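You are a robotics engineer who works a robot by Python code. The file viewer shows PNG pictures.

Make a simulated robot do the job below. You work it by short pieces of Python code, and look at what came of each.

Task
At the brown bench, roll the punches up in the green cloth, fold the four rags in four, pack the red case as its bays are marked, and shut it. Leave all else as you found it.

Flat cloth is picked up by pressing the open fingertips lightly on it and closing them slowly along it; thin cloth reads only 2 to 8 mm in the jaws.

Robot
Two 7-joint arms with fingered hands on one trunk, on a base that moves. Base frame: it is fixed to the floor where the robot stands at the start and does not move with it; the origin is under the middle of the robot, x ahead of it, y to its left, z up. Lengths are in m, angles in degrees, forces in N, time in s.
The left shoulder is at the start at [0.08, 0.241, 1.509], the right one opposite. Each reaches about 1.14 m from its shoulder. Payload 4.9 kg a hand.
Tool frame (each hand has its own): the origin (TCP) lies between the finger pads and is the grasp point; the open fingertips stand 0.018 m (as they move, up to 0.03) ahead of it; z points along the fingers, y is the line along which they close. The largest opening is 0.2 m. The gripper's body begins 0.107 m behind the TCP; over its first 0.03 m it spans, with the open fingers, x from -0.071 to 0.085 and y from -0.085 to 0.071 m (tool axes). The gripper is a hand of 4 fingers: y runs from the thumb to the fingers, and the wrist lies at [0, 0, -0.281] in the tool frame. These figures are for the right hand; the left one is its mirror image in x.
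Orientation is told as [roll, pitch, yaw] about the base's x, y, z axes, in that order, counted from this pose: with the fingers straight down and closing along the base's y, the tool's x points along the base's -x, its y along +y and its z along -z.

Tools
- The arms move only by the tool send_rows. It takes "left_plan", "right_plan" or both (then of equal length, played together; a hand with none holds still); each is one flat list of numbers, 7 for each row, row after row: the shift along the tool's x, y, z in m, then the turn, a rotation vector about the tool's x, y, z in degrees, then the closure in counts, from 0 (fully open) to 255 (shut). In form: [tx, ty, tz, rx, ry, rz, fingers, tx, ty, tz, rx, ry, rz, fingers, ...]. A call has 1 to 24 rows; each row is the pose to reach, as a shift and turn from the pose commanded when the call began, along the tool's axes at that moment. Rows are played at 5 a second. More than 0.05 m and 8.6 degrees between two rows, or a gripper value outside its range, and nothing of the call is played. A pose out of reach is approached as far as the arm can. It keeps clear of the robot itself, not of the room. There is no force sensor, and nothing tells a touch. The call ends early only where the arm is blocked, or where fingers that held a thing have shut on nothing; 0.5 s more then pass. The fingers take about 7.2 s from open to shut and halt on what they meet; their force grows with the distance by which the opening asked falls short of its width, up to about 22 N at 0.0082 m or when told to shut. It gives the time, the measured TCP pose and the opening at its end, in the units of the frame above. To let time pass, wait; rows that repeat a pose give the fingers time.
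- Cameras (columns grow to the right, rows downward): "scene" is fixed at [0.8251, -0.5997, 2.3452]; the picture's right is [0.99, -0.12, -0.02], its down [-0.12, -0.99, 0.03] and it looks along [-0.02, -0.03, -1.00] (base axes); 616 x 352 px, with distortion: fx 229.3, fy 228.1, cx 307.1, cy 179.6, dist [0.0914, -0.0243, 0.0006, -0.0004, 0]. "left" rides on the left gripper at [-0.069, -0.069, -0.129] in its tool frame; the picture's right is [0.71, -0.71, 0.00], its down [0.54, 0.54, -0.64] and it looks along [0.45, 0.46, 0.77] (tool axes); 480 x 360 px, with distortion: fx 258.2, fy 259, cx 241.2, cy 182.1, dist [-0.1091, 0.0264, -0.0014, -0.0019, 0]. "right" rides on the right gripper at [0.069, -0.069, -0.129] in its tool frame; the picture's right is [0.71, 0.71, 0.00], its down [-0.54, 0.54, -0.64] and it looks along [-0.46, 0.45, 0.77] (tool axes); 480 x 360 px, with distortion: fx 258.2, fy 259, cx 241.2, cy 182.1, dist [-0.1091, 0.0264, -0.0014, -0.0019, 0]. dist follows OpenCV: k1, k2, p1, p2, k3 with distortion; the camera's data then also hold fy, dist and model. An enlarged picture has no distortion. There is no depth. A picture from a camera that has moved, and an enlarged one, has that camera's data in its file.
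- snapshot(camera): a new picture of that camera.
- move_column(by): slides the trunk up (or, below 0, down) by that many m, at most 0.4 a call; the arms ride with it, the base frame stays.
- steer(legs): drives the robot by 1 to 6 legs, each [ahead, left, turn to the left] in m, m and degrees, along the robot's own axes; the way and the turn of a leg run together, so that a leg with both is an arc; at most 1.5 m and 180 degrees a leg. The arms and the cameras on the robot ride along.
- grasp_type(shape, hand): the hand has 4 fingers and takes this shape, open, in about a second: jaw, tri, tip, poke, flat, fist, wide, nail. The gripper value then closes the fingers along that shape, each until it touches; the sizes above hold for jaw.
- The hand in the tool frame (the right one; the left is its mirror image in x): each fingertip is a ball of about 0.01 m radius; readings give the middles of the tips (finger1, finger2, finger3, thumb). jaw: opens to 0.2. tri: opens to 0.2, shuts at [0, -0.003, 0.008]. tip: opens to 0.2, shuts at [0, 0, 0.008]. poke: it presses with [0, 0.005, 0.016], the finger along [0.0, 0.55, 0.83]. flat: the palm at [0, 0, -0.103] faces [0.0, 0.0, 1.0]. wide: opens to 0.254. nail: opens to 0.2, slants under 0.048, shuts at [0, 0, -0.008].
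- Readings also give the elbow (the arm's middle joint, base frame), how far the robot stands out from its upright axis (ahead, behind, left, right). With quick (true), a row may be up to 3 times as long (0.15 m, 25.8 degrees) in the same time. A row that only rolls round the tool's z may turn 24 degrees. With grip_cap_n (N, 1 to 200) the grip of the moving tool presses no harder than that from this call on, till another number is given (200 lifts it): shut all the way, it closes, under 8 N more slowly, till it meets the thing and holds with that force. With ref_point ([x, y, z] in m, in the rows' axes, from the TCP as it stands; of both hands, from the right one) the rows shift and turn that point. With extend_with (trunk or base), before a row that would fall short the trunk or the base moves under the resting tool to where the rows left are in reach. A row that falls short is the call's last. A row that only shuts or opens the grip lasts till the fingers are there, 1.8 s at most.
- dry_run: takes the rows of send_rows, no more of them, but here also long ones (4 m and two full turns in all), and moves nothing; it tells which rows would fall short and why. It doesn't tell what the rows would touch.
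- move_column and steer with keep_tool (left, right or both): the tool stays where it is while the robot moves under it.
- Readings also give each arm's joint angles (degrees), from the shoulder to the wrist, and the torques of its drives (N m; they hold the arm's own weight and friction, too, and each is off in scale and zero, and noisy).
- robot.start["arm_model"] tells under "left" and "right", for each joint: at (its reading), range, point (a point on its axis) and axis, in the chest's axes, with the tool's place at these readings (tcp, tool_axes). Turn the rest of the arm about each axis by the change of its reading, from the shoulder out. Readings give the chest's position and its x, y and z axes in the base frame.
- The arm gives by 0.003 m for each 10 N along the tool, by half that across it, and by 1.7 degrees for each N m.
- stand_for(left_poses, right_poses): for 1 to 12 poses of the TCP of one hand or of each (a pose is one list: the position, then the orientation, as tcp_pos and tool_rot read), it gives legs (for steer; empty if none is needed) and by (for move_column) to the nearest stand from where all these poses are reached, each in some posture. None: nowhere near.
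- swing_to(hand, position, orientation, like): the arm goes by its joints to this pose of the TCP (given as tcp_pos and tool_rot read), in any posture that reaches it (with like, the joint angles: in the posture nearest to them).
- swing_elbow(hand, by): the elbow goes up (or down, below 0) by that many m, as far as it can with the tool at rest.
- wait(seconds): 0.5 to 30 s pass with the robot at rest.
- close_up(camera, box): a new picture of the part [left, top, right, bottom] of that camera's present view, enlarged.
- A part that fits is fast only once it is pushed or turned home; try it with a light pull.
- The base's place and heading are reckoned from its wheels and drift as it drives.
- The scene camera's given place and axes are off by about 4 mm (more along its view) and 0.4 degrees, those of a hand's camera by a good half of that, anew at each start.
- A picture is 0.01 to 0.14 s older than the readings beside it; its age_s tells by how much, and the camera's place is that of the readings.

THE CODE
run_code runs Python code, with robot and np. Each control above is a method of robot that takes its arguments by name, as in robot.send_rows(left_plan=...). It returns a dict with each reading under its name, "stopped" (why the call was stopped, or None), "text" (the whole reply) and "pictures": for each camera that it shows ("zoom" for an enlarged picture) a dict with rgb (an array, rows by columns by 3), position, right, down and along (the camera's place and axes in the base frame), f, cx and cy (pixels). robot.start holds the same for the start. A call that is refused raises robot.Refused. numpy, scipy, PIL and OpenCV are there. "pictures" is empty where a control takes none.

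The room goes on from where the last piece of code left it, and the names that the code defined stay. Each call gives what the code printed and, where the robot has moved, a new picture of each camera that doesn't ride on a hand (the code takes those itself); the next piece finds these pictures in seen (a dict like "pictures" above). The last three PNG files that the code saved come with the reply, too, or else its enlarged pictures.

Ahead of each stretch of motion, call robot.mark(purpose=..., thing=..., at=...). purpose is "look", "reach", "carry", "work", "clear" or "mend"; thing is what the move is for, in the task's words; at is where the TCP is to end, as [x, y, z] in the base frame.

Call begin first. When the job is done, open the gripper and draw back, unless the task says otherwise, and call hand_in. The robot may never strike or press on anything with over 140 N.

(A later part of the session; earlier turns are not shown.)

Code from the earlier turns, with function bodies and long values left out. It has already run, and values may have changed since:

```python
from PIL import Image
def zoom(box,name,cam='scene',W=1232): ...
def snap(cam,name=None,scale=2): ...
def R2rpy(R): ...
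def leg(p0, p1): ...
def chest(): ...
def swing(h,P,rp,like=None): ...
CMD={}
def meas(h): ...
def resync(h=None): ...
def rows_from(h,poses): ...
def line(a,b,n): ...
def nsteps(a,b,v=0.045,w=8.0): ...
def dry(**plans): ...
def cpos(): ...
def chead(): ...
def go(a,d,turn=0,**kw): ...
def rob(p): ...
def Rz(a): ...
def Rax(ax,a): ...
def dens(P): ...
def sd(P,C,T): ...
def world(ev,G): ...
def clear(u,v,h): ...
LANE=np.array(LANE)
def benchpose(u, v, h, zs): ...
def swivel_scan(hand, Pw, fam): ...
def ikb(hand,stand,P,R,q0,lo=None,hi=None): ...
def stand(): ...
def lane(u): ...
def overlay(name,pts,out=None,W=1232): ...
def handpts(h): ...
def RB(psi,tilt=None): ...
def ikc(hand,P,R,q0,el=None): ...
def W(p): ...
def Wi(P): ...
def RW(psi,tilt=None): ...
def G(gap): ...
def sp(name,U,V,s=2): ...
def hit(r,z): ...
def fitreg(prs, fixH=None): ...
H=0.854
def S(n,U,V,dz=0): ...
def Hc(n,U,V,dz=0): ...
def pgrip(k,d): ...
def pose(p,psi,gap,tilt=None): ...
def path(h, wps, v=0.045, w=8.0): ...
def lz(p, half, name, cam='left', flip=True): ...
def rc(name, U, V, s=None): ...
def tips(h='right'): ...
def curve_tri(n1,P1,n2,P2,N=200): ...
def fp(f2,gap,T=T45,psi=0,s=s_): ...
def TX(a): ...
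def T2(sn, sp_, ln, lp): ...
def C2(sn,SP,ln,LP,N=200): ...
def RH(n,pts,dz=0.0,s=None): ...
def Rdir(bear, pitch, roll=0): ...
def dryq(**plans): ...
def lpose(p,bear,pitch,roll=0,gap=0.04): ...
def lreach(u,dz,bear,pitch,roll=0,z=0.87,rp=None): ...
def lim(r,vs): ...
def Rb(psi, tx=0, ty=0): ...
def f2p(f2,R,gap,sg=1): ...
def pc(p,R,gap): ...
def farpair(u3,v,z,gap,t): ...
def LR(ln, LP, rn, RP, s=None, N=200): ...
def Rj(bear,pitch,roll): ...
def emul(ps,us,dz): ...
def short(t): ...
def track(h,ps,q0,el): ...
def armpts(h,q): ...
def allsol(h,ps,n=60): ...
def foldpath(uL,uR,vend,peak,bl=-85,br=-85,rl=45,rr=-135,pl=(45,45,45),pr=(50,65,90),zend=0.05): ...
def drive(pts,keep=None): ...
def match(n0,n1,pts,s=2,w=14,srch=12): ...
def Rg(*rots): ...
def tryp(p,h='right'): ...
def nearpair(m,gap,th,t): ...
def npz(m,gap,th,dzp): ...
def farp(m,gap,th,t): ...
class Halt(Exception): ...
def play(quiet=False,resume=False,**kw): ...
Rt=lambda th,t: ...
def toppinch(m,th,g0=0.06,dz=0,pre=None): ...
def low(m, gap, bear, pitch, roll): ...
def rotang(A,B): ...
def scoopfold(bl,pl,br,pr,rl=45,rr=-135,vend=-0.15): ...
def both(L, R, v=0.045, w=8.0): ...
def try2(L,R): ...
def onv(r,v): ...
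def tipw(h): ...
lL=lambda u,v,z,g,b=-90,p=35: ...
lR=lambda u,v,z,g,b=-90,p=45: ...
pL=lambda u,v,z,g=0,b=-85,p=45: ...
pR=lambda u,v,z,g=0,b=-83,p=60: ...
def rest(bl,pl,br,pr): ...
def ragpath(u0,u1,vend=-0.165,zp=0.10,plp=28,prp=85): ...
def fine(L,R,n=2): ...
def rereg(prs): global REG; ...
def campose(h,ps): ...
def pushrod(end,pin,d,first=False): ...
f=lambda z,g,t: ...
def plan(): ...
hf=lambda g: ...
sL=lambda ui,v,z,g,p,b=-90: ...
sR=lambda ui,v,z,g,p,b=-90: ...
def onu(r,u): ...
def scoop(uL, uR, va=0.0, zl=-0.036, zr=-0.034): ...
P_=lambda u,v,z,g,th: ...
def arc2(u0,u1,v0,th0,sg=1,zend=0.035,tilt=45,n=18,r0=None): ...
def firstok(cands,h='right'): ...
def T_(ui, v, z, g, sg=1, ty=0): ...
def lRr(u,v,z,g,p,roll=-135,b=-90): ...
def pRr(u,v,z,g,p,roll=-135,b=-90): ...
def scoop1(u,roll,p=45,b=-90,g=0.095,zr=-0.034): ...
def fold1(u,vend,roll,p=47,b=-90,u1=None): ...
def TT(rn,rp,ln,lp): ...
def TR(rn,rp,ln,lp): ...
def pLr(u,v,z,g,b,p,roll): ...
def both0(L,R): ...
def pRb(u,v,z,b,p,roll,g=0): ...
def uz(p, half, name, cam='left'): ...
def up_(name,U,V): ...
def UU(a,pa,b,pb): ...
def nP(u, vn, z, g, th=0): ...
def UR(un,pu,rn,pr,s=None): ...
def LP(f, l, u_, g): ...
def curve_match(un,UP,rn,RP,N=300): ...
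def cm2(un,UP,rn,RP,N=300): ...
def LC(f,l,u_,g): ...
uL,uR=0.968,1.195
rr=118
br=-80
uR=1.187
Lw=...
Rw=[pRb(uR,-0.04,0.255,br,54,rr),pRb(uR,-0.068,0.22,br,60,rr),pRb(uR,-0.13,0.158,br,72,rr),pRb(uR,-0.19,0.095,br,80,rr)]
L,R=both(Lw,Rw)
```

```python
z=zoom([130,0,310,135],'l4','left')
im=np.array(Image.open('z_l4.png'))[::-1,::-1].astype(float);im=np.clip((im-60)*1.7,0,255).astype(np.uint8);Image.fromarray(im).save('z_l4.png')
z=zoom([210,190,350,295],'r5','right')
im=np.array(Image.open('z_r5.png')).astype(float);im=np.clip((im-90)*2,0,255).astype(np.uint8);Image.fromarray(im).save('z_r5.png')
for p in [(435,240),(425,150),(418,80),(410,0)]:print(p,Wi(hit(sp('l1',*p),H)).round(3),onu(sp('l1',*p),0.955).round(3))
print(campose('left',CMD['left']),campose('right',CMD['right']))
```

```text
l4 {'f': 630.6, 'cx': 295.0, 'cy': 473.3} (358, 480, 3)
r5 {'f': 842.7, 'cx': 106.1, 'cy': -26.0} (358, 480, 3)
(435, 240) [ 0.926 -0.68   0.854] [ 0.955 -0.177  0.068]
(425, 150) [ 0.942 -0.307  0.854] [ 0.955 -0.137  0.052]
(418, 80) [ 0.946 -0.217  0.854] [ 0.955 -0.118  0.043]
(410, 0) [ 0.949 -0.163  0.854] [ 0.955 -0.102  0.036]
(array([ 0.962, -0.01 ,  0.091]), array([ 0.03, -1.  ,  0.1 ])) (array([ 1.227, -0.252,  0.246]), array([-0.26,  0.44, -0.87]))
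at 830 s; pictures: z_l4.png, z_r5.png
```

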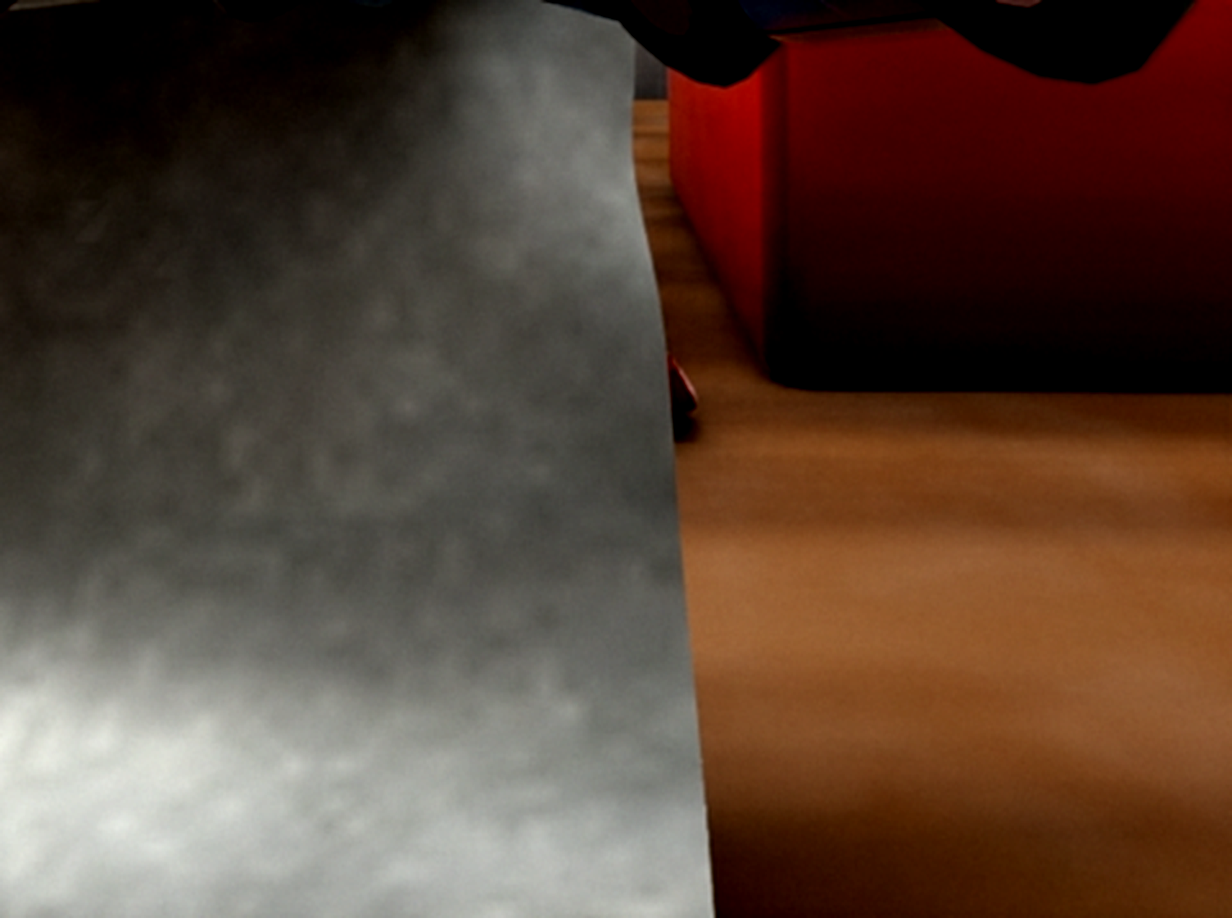

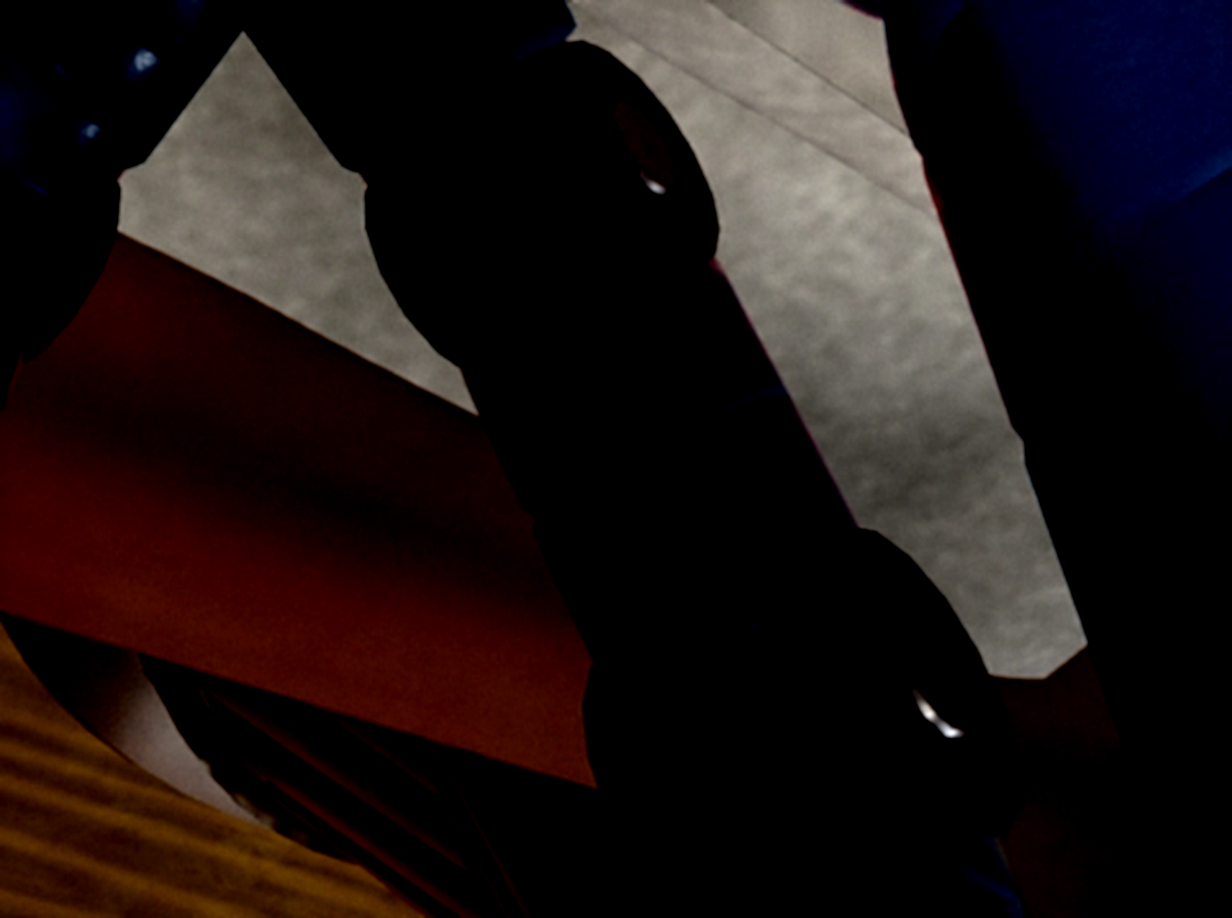

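```python
uR=1.183
L,R=both([(pL(uL,-0.187,0.135,0,-88,32),4)],[pRb(uR,-0.205,0.135,br,80,rr)])
if try2(L,R):
    play(left=L,right=R,resume=True)
    snap('left','l1');snap('right','r1');lz([1.08,-0.1,H],0.2,'a1','scene')
```

```text
left t 831.3 tcp [ 0.9688 -0.1803  0.9933] err [ 1.  -0.2  0.1] gap 0.0183 q [-74.2, 63.1, -113.1, 47.7, 51.6, 2.3, -14.6]
right t 831.3 tcp [ 1.1818 -0.2041  0.997 ] err [-1.  -0.3  0.1] gap 0.0174 q [-19.8, -60.3, 70.7, 103.6, 46.1, -77.9, -165.7]
at 832 s; pictures: scene, s_l1.png, s_r1.png, z_a1.png
```

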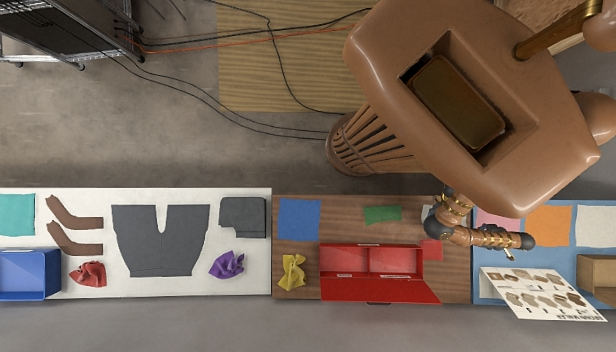

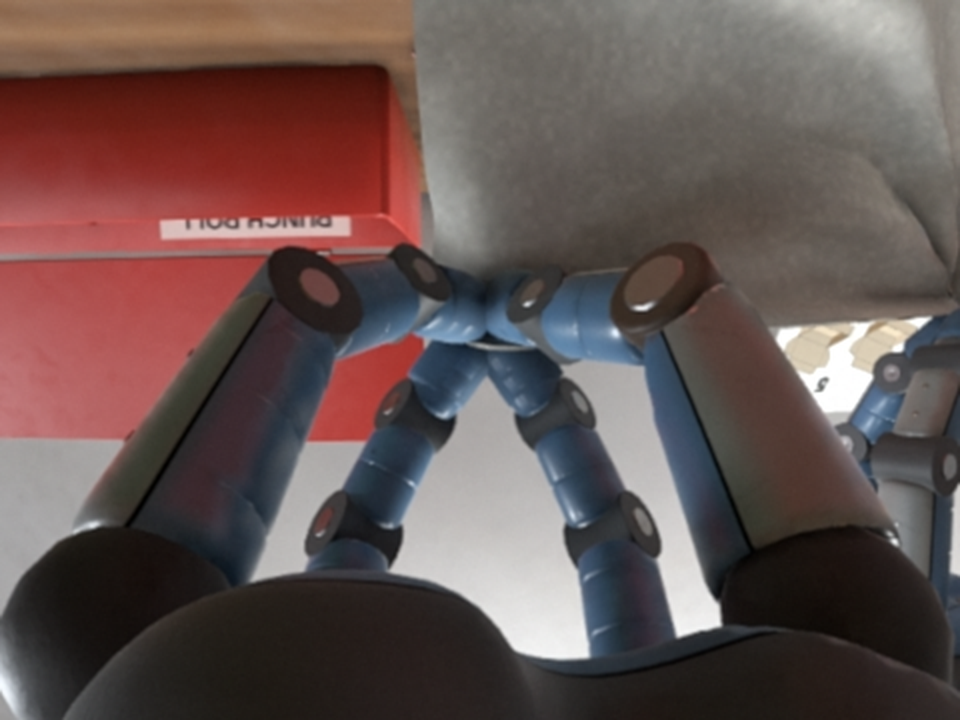

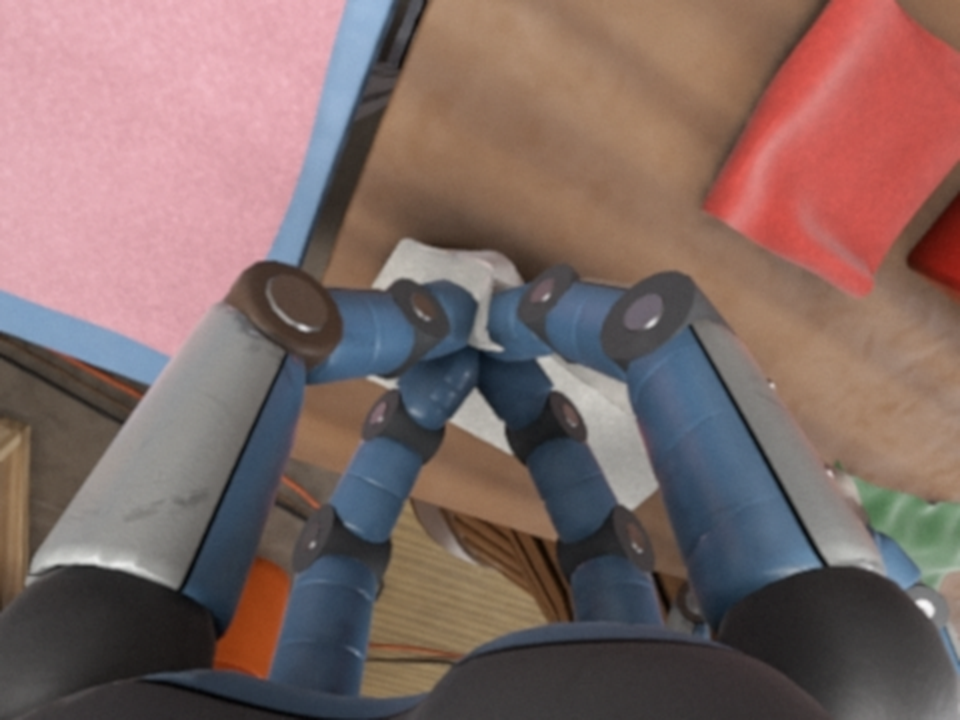

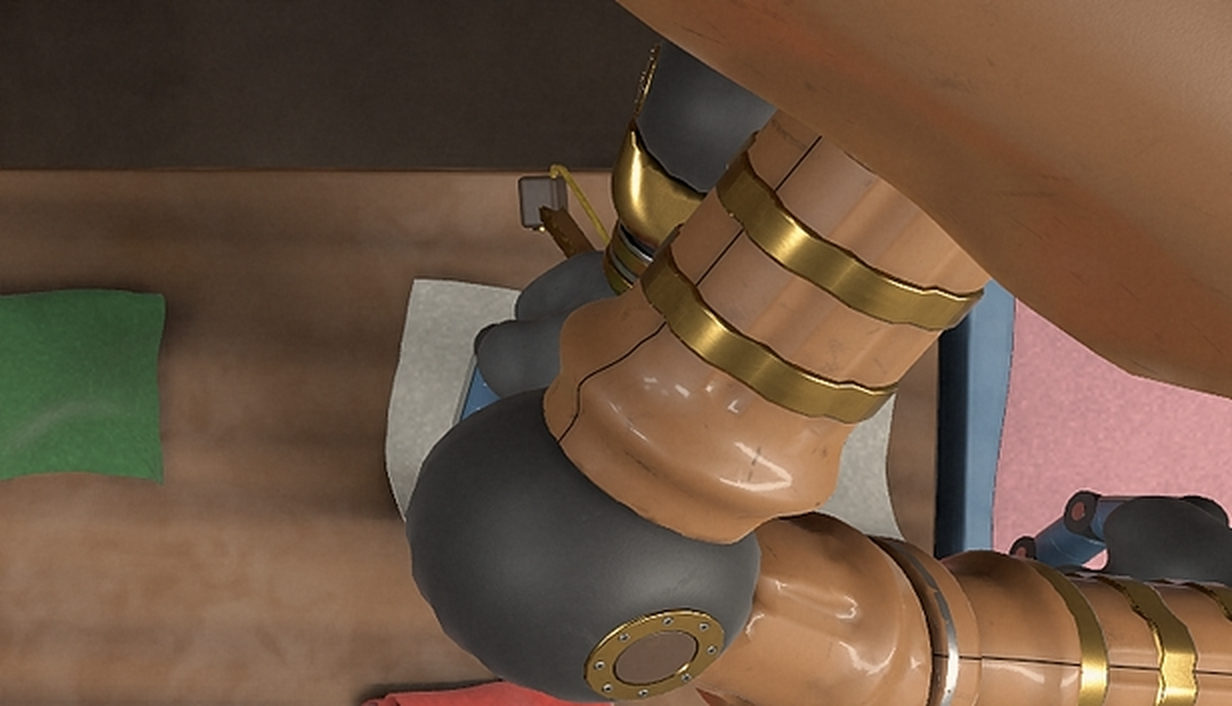

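```python
Lw=[(pL(0.969,-0.168,0.116,0,-88,32),2),(pL(0.972,-0.135,0.09,0,-89,32),3),(pL(0.975,-0.105,0.056,0,-90,34),3)]
Rw=[pRb(1.183,-0.19,0.116,br,78,rr),pRb(1.186,-0.16,0.09,br,74,rr),pRb(1.189,-0.13,0.056,br,70,rr)]
L,R=both(Lw,Rw)
if try2(L,R):
    play(left=L,right=R,resume=True)
    snap('left','l1');snap('right','r1');lz([1.08,-0.1,H],0.2,'a1','scene')
```

```text
left t 833.7 tcp [ 0.9766 -0.0969  0.9142] err [ 1.8  1.3 -0.3] gap 0.0183 q [-68.7, 59.1, -120.2, 47.4, 48.3, 9.1, -14.0]
right t 833.7 tcp [ 1.1883 -0.1271  0.9177] err [-0.2  0.2  0.2] gap 0.0174 q [-17.1, -52.1, 57.4, 107.1, 22.3, -75.9, -152.3]
at 834 s; pictures: scene, s_l1.png, s_r1.png, z_a1.png
```

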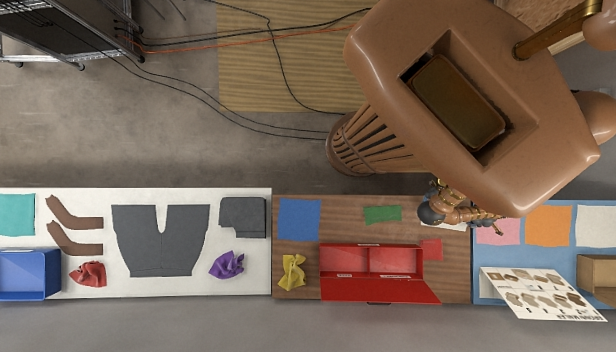

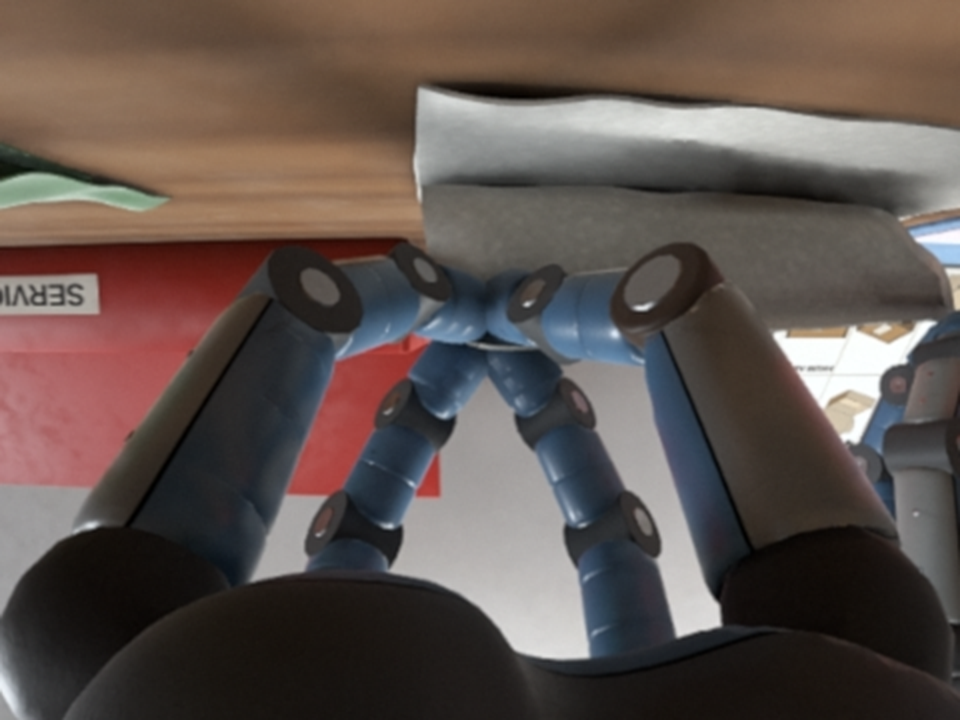

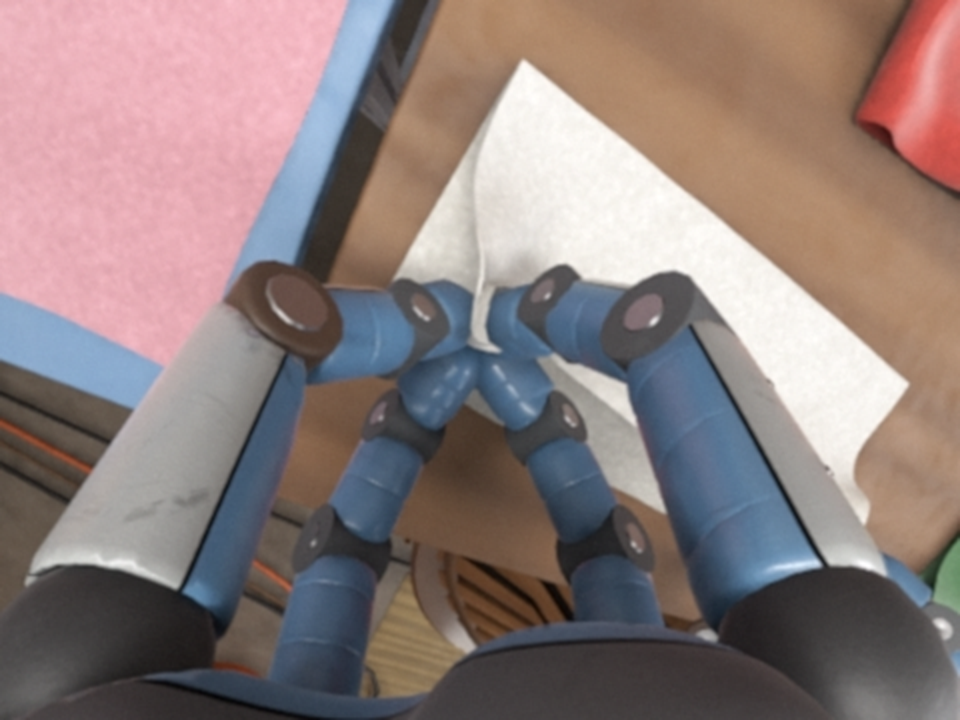

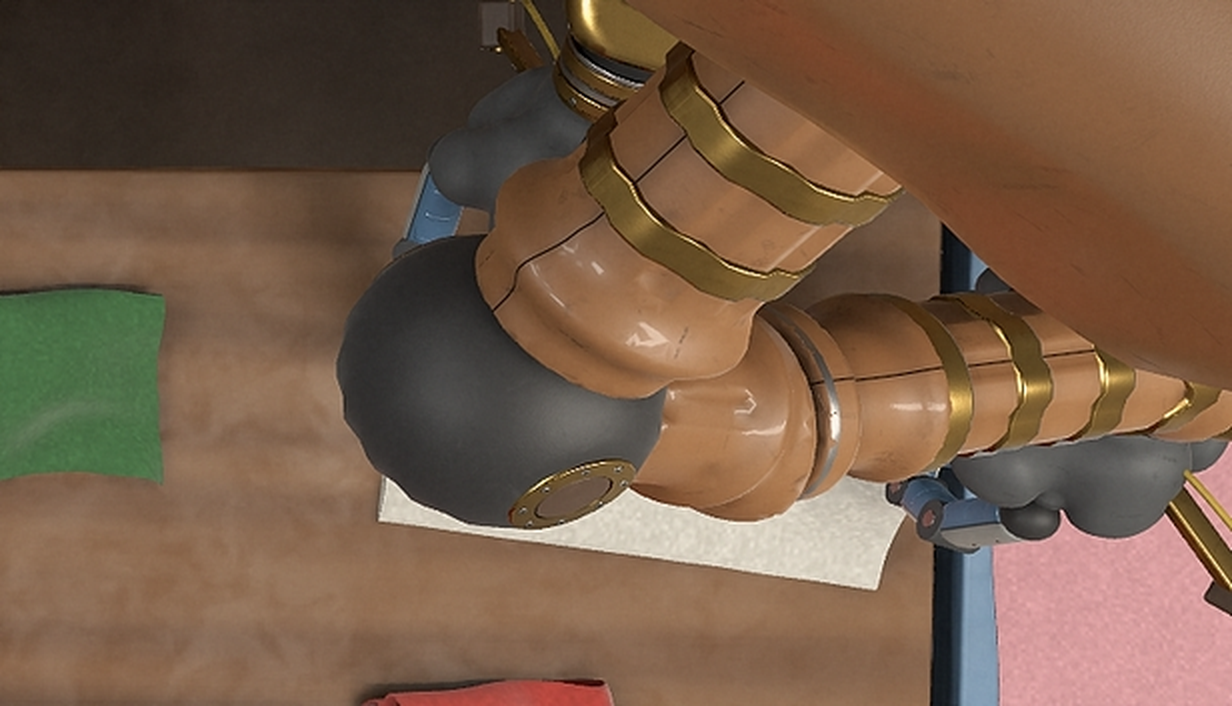

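```python
Lw=[(pL(0.977,-0.088,0.04,0,-92,42),2),(pL(0.978,-0.077,0.026,0,-94,48),2)]
Rw=[pRb(1.191,-0.121,0.036,br,67,rr),pRb(1.192,-0.113,0.019,br,65,rr)]
L,R=both(Lw,Rw)
Lw2=[(pL(0.978,-0.073,0.034,0.034,-94,48),7),(pL(0.978,-0.045,0.045,0.04,-94,48),3),pL(0.96,0.05,0.1,0.07,-88,50),pL(0.9,0.27,0.2,0.1,-76,55)]
Rw2=[pRb(1.192,-0.11,0.024,br,65,rr,0.034),pRb(1.192,-0.095,0.05,br,67,rr,0.04),pRb(1.17,-0.11,0.09,-85,78,rr+8,0.07),pRb(1.12,-0.14,0.12,-90,90,135,0.09)]
L2,R2=both(Lw+Lw2,Rw+Rw2)
if try2(L2,R2):
    play(left=L,right=R,resume=True);snap('left','l1')
    robot.mark(purpose='clear',thing='white rag',at=[float(x) for x in Rw2[-1][0]])
    L,R=both(Lw2,Rw2);play(left=L,right=R,resume=True)
    lz([1.08,-0.13,H],0.18,'l2','left');snap('right','r1');lz([1.08,-0.1,H],0.2,'a1','scene')
```

```text
left t 835.0 tcp [ 0.9809 -0.071   0.8867] err [2.6 0.4 0.8] gap 0.0183 q [-79.3, 69.8, -146.1, 45.0, 46.5, 12.1, 15.2]
right t 835.0 tcp [ 1.1906 -0.109   0.8803] err [-0.7  0.8  0. ] gap 0.0174 q [-17.3, -48.7, 52.0, 104.5, 11.7, -74.2, -146.4]
left t 840.1 tcp [0.8986 0.2759 1.0606] err [-0.1  1.5  0. ] gap 0.0984 q [-19.9, 79.2, -132.8, 126.9, 19.2, -42.3, 15.7]
right t 840.1 tcp [ 1.1191 -0.1404  0.9821] err [-1.  -0.3  0.1] gap 0.0897 q [-7.4, -50.9, 71.8, 108.0, 47.3, -87.9, -149.1]
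at 840 s; pictures: scene, z_l2.png, s_r1.png, z_a1.png
```

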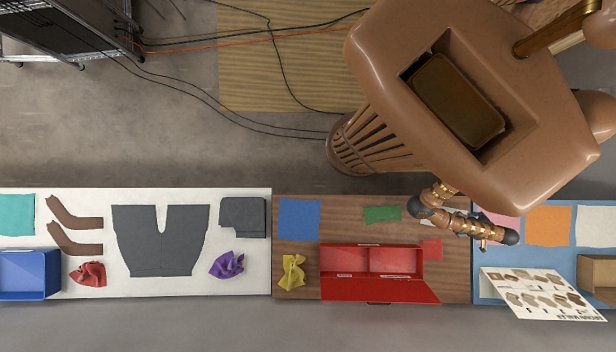

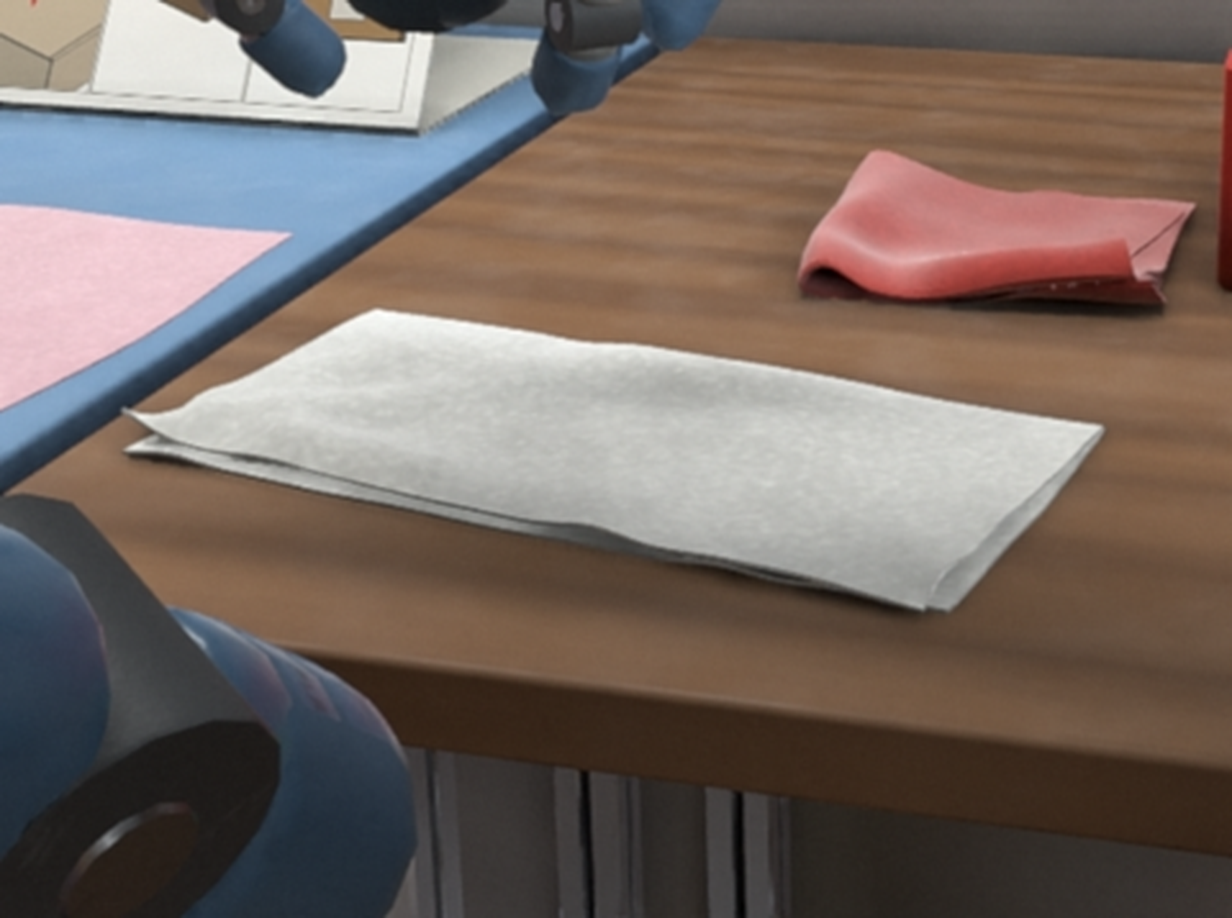

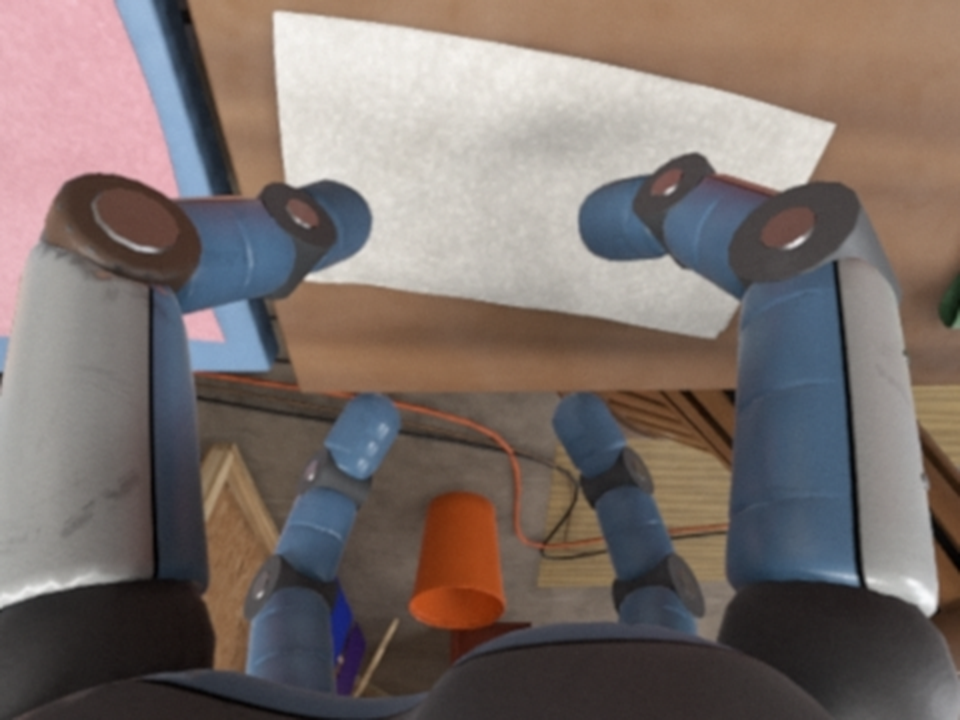

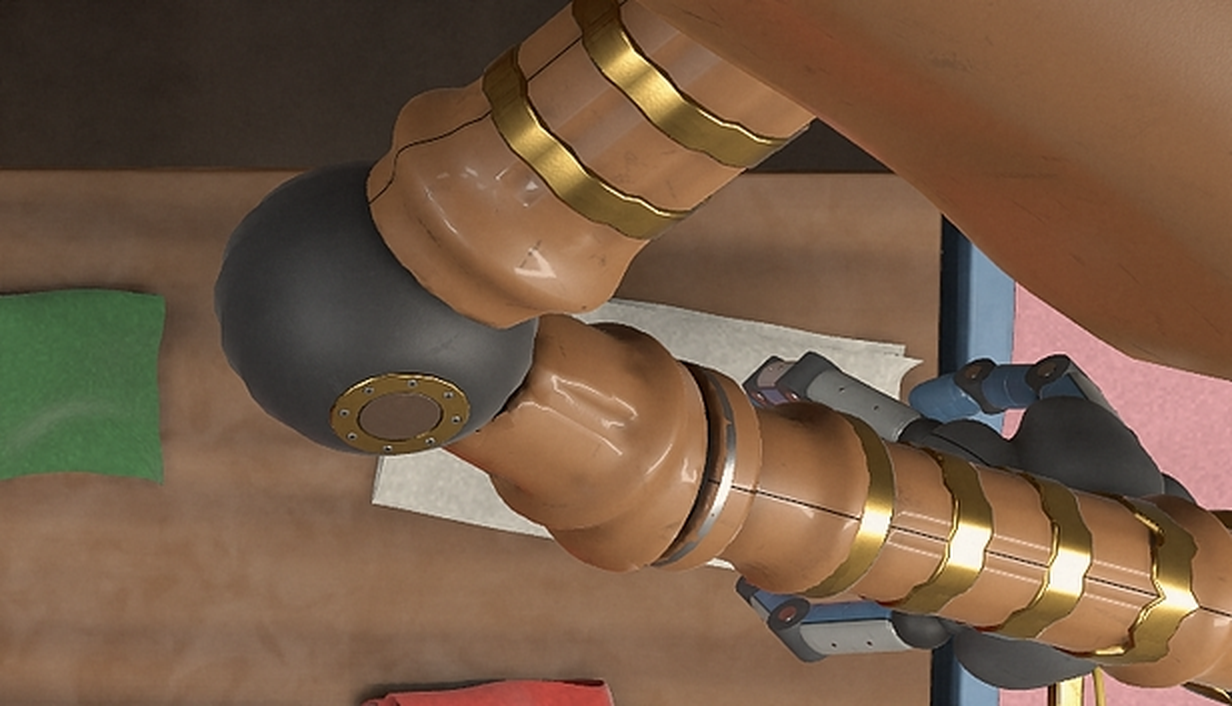

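```python
lz([0.62,-0.33,H],0.72,'all','scene')
lz([1.06,-0.2,H],0.25,'w0','scene')
print(LANE if 'LANE' in globals() else None)
```

```text
[[-0.45    0.5661 20.4578]
 [-0.35    0.528  25.8226]
 [-0.25    0.498  30.6767]
 [-0.15    0.4748 34.3855]
 [-0.05    0.4586 36.5052]
 [ 0.05    0.4459 38.3064]
 [ 0.15    0.4354 39.9177]
 [ 0.25    0.427  41.2485]
 [ 0.35    0.4202 42.1596]
 [ 0.45    0.4145 42.7356]
 [ 0.55    0.4095 43.0379]
 [ 0.65    0.405  43.1771]
 [ 0.75    0.4009 43.2101]
 [ 0.85    0.397  43.2366]
 [ 0.95    0.3932 43.3018]]
at 840 s; pictures: z_all.png, z_w0.png
```

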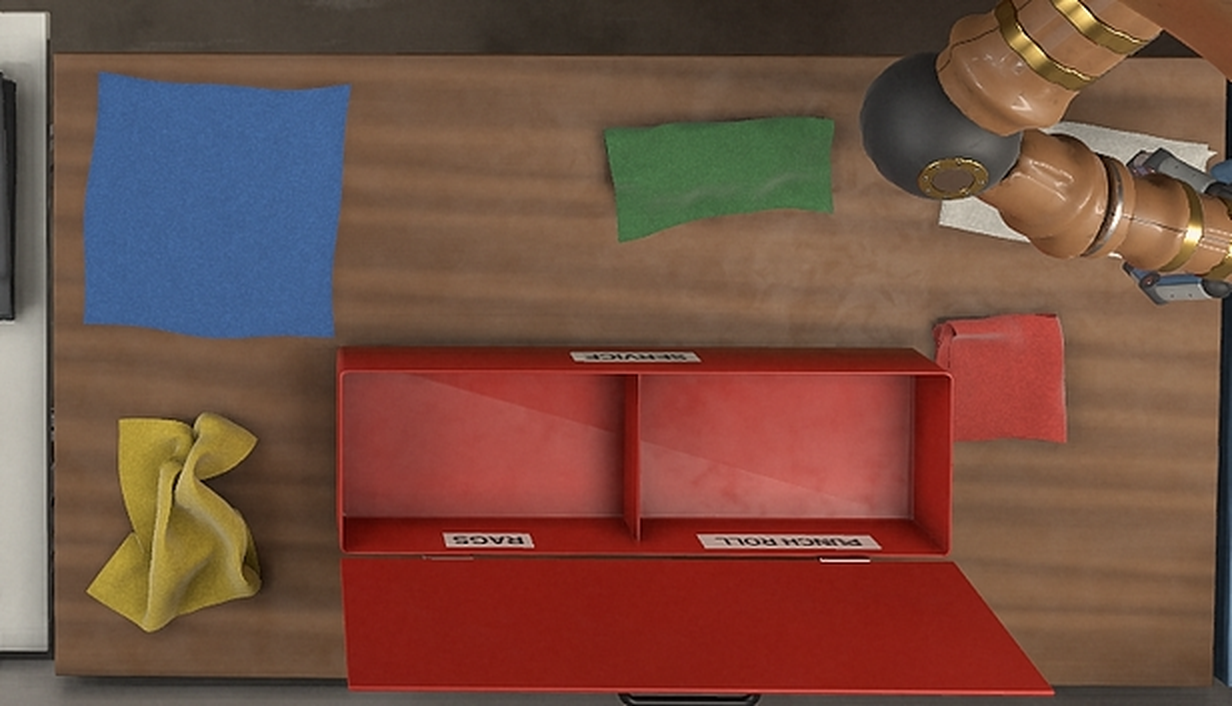

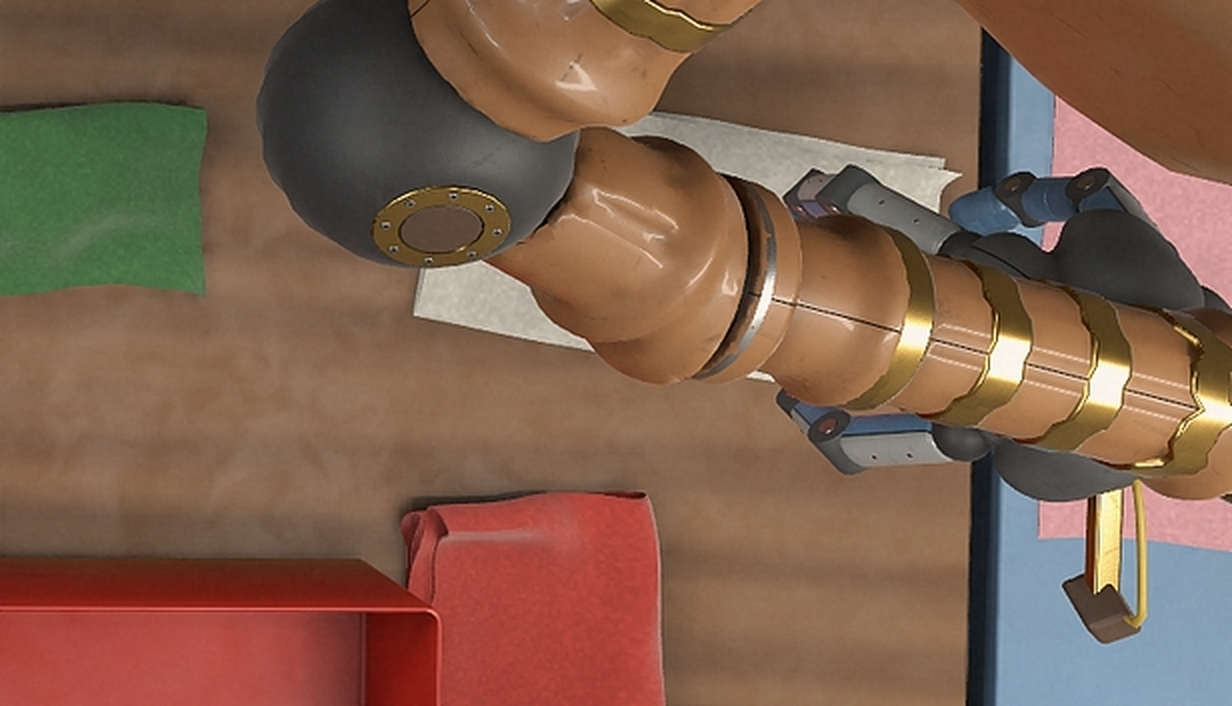

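```python
def rotdrag(c0,c1,th0,th1,g,z,n=16,lead=0.0):
    out=[]
    for s in np.arange(1,n+1)/n:
        st=min(1,s*(1+lead));c=np.array(c0)+(np.array(c1)-np.array(c0))*st
        out.append(P_(c[0],c[1],z,g,th0+(th1-th0)*s))
    return out
def chain(h,*parts):
    # waypoints lists joined, for dry runs
    return path(h,[w for p in parts for w in p])
for u in (1.0,1.04,1.08):
  for th0,th1,roll in((81.5,0,-135),(-8.5,-90,-45)):
    A=[P_(1.083,-0.137,0.03,0.115,th0),P_(1.083,-0.137,0.007,0.115,th0)]+rotdrag((1.083,-0.137),(u,-0.0996),th0,th1,0.115,0.007,6)
    B=[P_(u,-0.09,0.05,0.115,th1),pRr(u,-0.02,0.07,0.095,75,roll),pRr(u,0.05,0.04,0.095,54,roll),lRr(u,0.052,-0.034,0.095,46,roll)]+[x[0] for x in scoop1(u,roll,46)][1::2]+[x[0] for x in fold1(u,-0.19,roll,48)]+[pRr(u,-0.19,0.03,0,110,roll)]
    P=A+B
    t=dryq(right=P[:24]);print(u,th0,len(P),[x[:300] for x in t if 'fingertips' not in x])
```

```text
1.0 81.5 22 ['right hand would fall short: row 11, 12 (row 11: the arm would meet the other arm; short by 0.007 m and 2.0 degrees; another posture of the arm reaches the last pose; with extend_with the robot looks for a place from which the rows are in reach)']
1.0 -8.5 22 ['right hand would fall short: row 6, 8, 9, 10, 11, 12, 13, 14, 15, 16, 17, 18, 19, 20, 21, 22 (row 6: the arm would meet the other arm; short by 0.011 m and 10.0 degrees; another posture of the arm reaches the last pose; with extend_with the robot looks for a place from which the rows are in reach)']
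1.04 81.5 22 ['every row is in reach']
1.04 -8.5 22 ["right hand would fall short: row 8, 9, 10, 11, 12, 13, 14, 15, 16, 17, 18, 19 (row 8: the arm would meet the robot's body; short by 0.008 m and 291.0 degrees; another posture of the arm reaches the last pose; with extend_with the robot looks for a place from which the rows are in reach)"]
1.08 81.5 22 ['every row is in reach']
1.08 -8.5 22 ['right hand would fall short: row 8, 9, 10, 11, 12, 13, 14, 15, 16, 17, 18, 19, 20, 21, 22 (row 8: joint 2, 7 at its end (1 is at the shoulder); short by 0.002 m and 138.0 degrees; another posture of the arm reaches the last pose; with extend_with the robot looks for a place from which the rows are i']
at 840 s; pictures: scene
```

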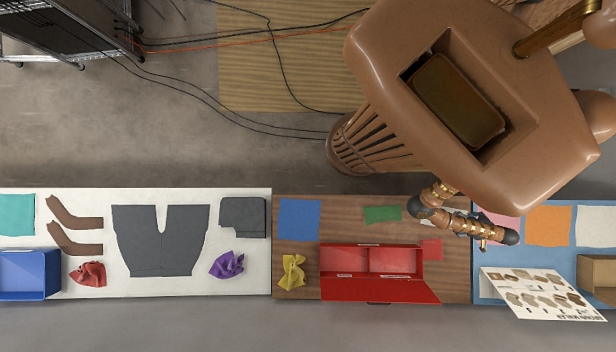

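```python
c0=(1.083,-0.137);c1=(1.055,-0.0996);g=0.115;z=0.0068
p=path('right',[P_(*c0,0.03,g,81.5),(P_(*c0,0.013,g,81.5),2),(P_(*c0,z,g,81.5),2)])
robot.mark(purpose='reach',thing='white rag',at=list(p[-1][0]))
play(right=p,grip_cap_n=12)
p=rotdrag(c0,c1,81.5,0,g,z,16,0.3)
robot.mark(purpose='work',thing='white rag',at=list(p[-1][0]))
play(right=p)
snap('right','r1');uz([1.055,-0.09,H],0.2,'l1')
```

```text
right t 841.8 tcp [ 1.0822 -0.1373  0.8713] err [-0.8 -0.2  2.5] gap 0.1143 q [-2.1, -45.0, 65.1, 97.0, 40.7, -78.0, -148.0]
right t 845.5 tcp [ 1.0541 -0.0997  0.8714] err [-0.9  0.   2.6] gap 0.1146 q [20.3, -30.0, 62.6, 102.9, 26.5, -87.7, -82.3]
at 846 s; pictures: scene, s_r1.png, z_l1.png
```

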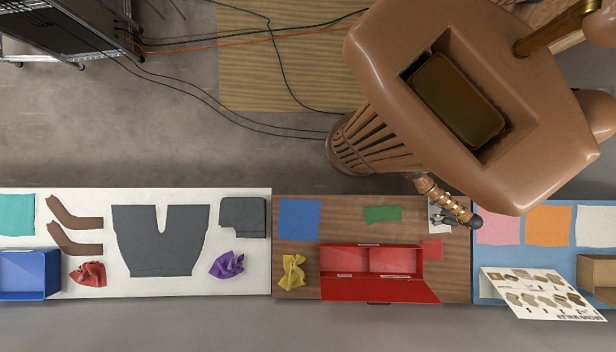

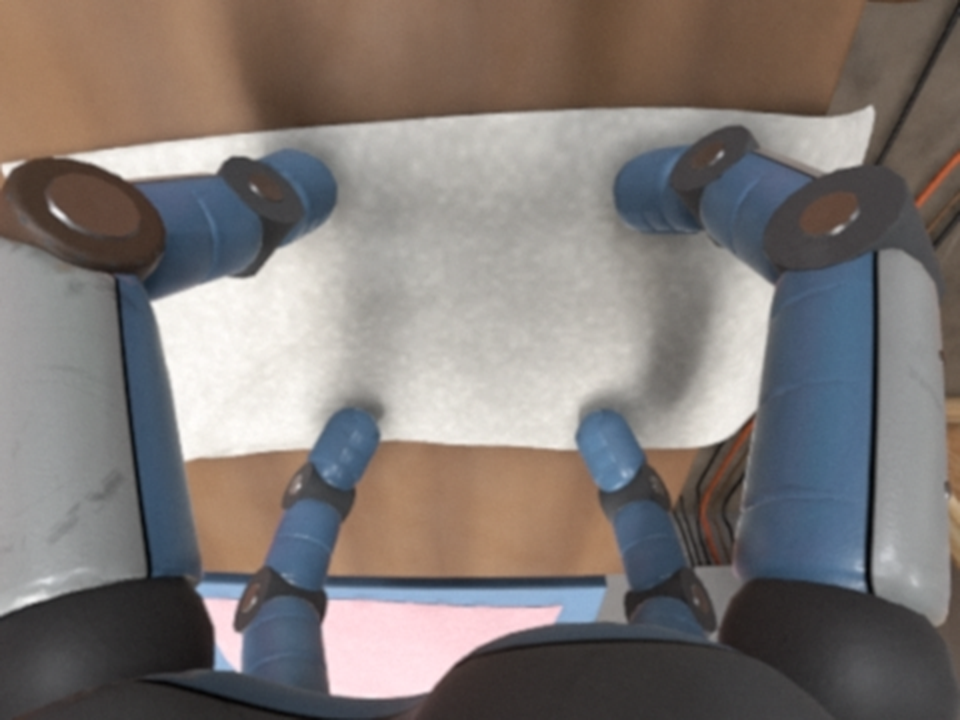

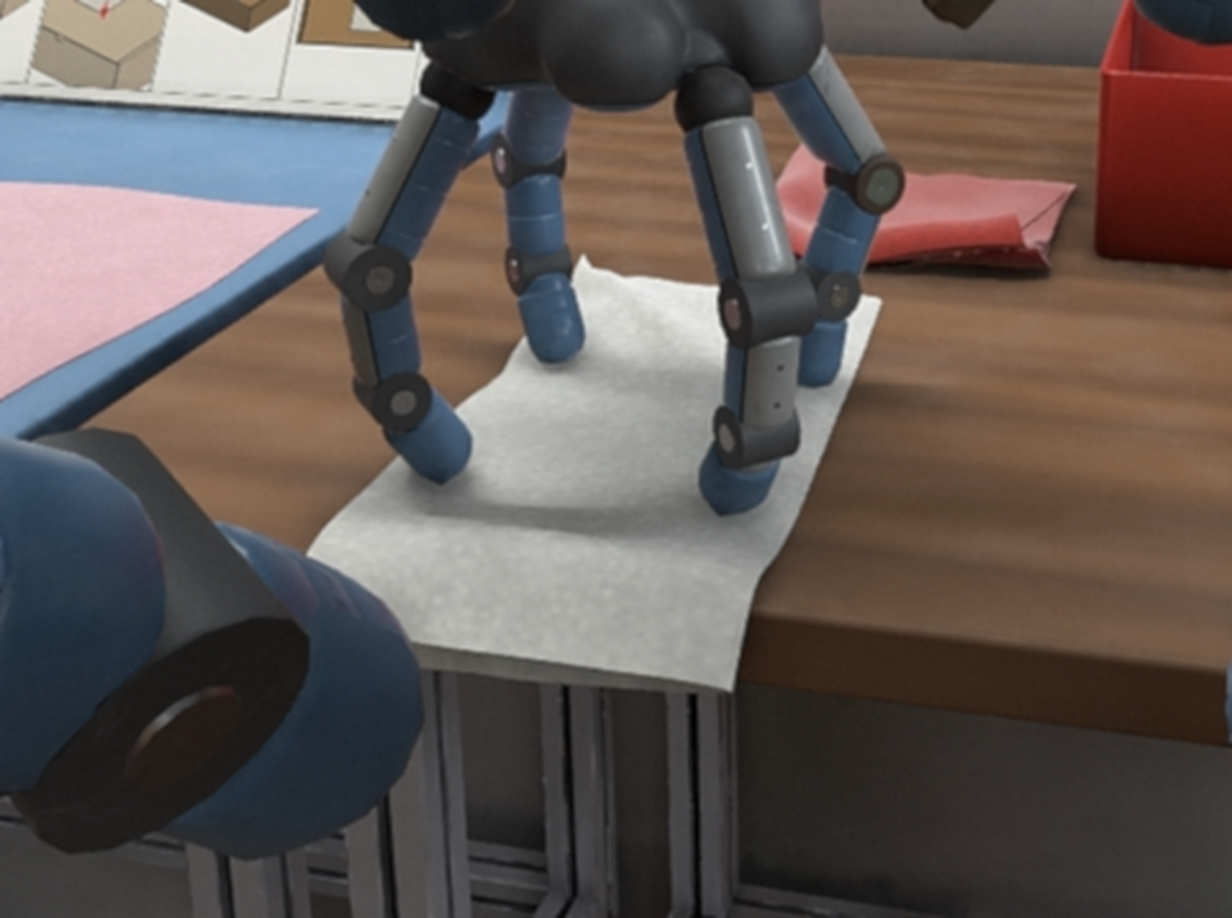

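```python
X=UR('l1',(732,690),'r1',(872,105),2);X=UR('l1',(880,297),'r1',(5,163),2)
u=1.055;roll=-135
p=path('right',[(P_(u,-0.098,0.04,0.115,0),2),pRr(u,-0.02,0.075,0.095,75,roll),pRr(u,0.055,0.04,0.095,54,roll)])
if tryp(p):
    robot.mark(purpose='reach',thing='white rag',at=list(p[-1][0]));play(right=p)
    snap('right','r1');uz([1.055,-0.05,H],0.16,'l1');lz([1.06,-0.15,H],0.22,'w0','scene')
```

```text
[ 0.986   0.0186 -0.0154] 0.0007
[ 0.9995 -0.2412  0.0002] 0.0002
right t 848.8 tcp [1.0554 0.0587 0.8999] err [ 0.3 -1.  -0.6] gap 0.0945 q [9.0, -44.9, 17.6, 120.9, -21.5, -91.0, -22.4]
at 849 s; pictures: scene, s_r1.png, z_l1.png, z_w0.png
```

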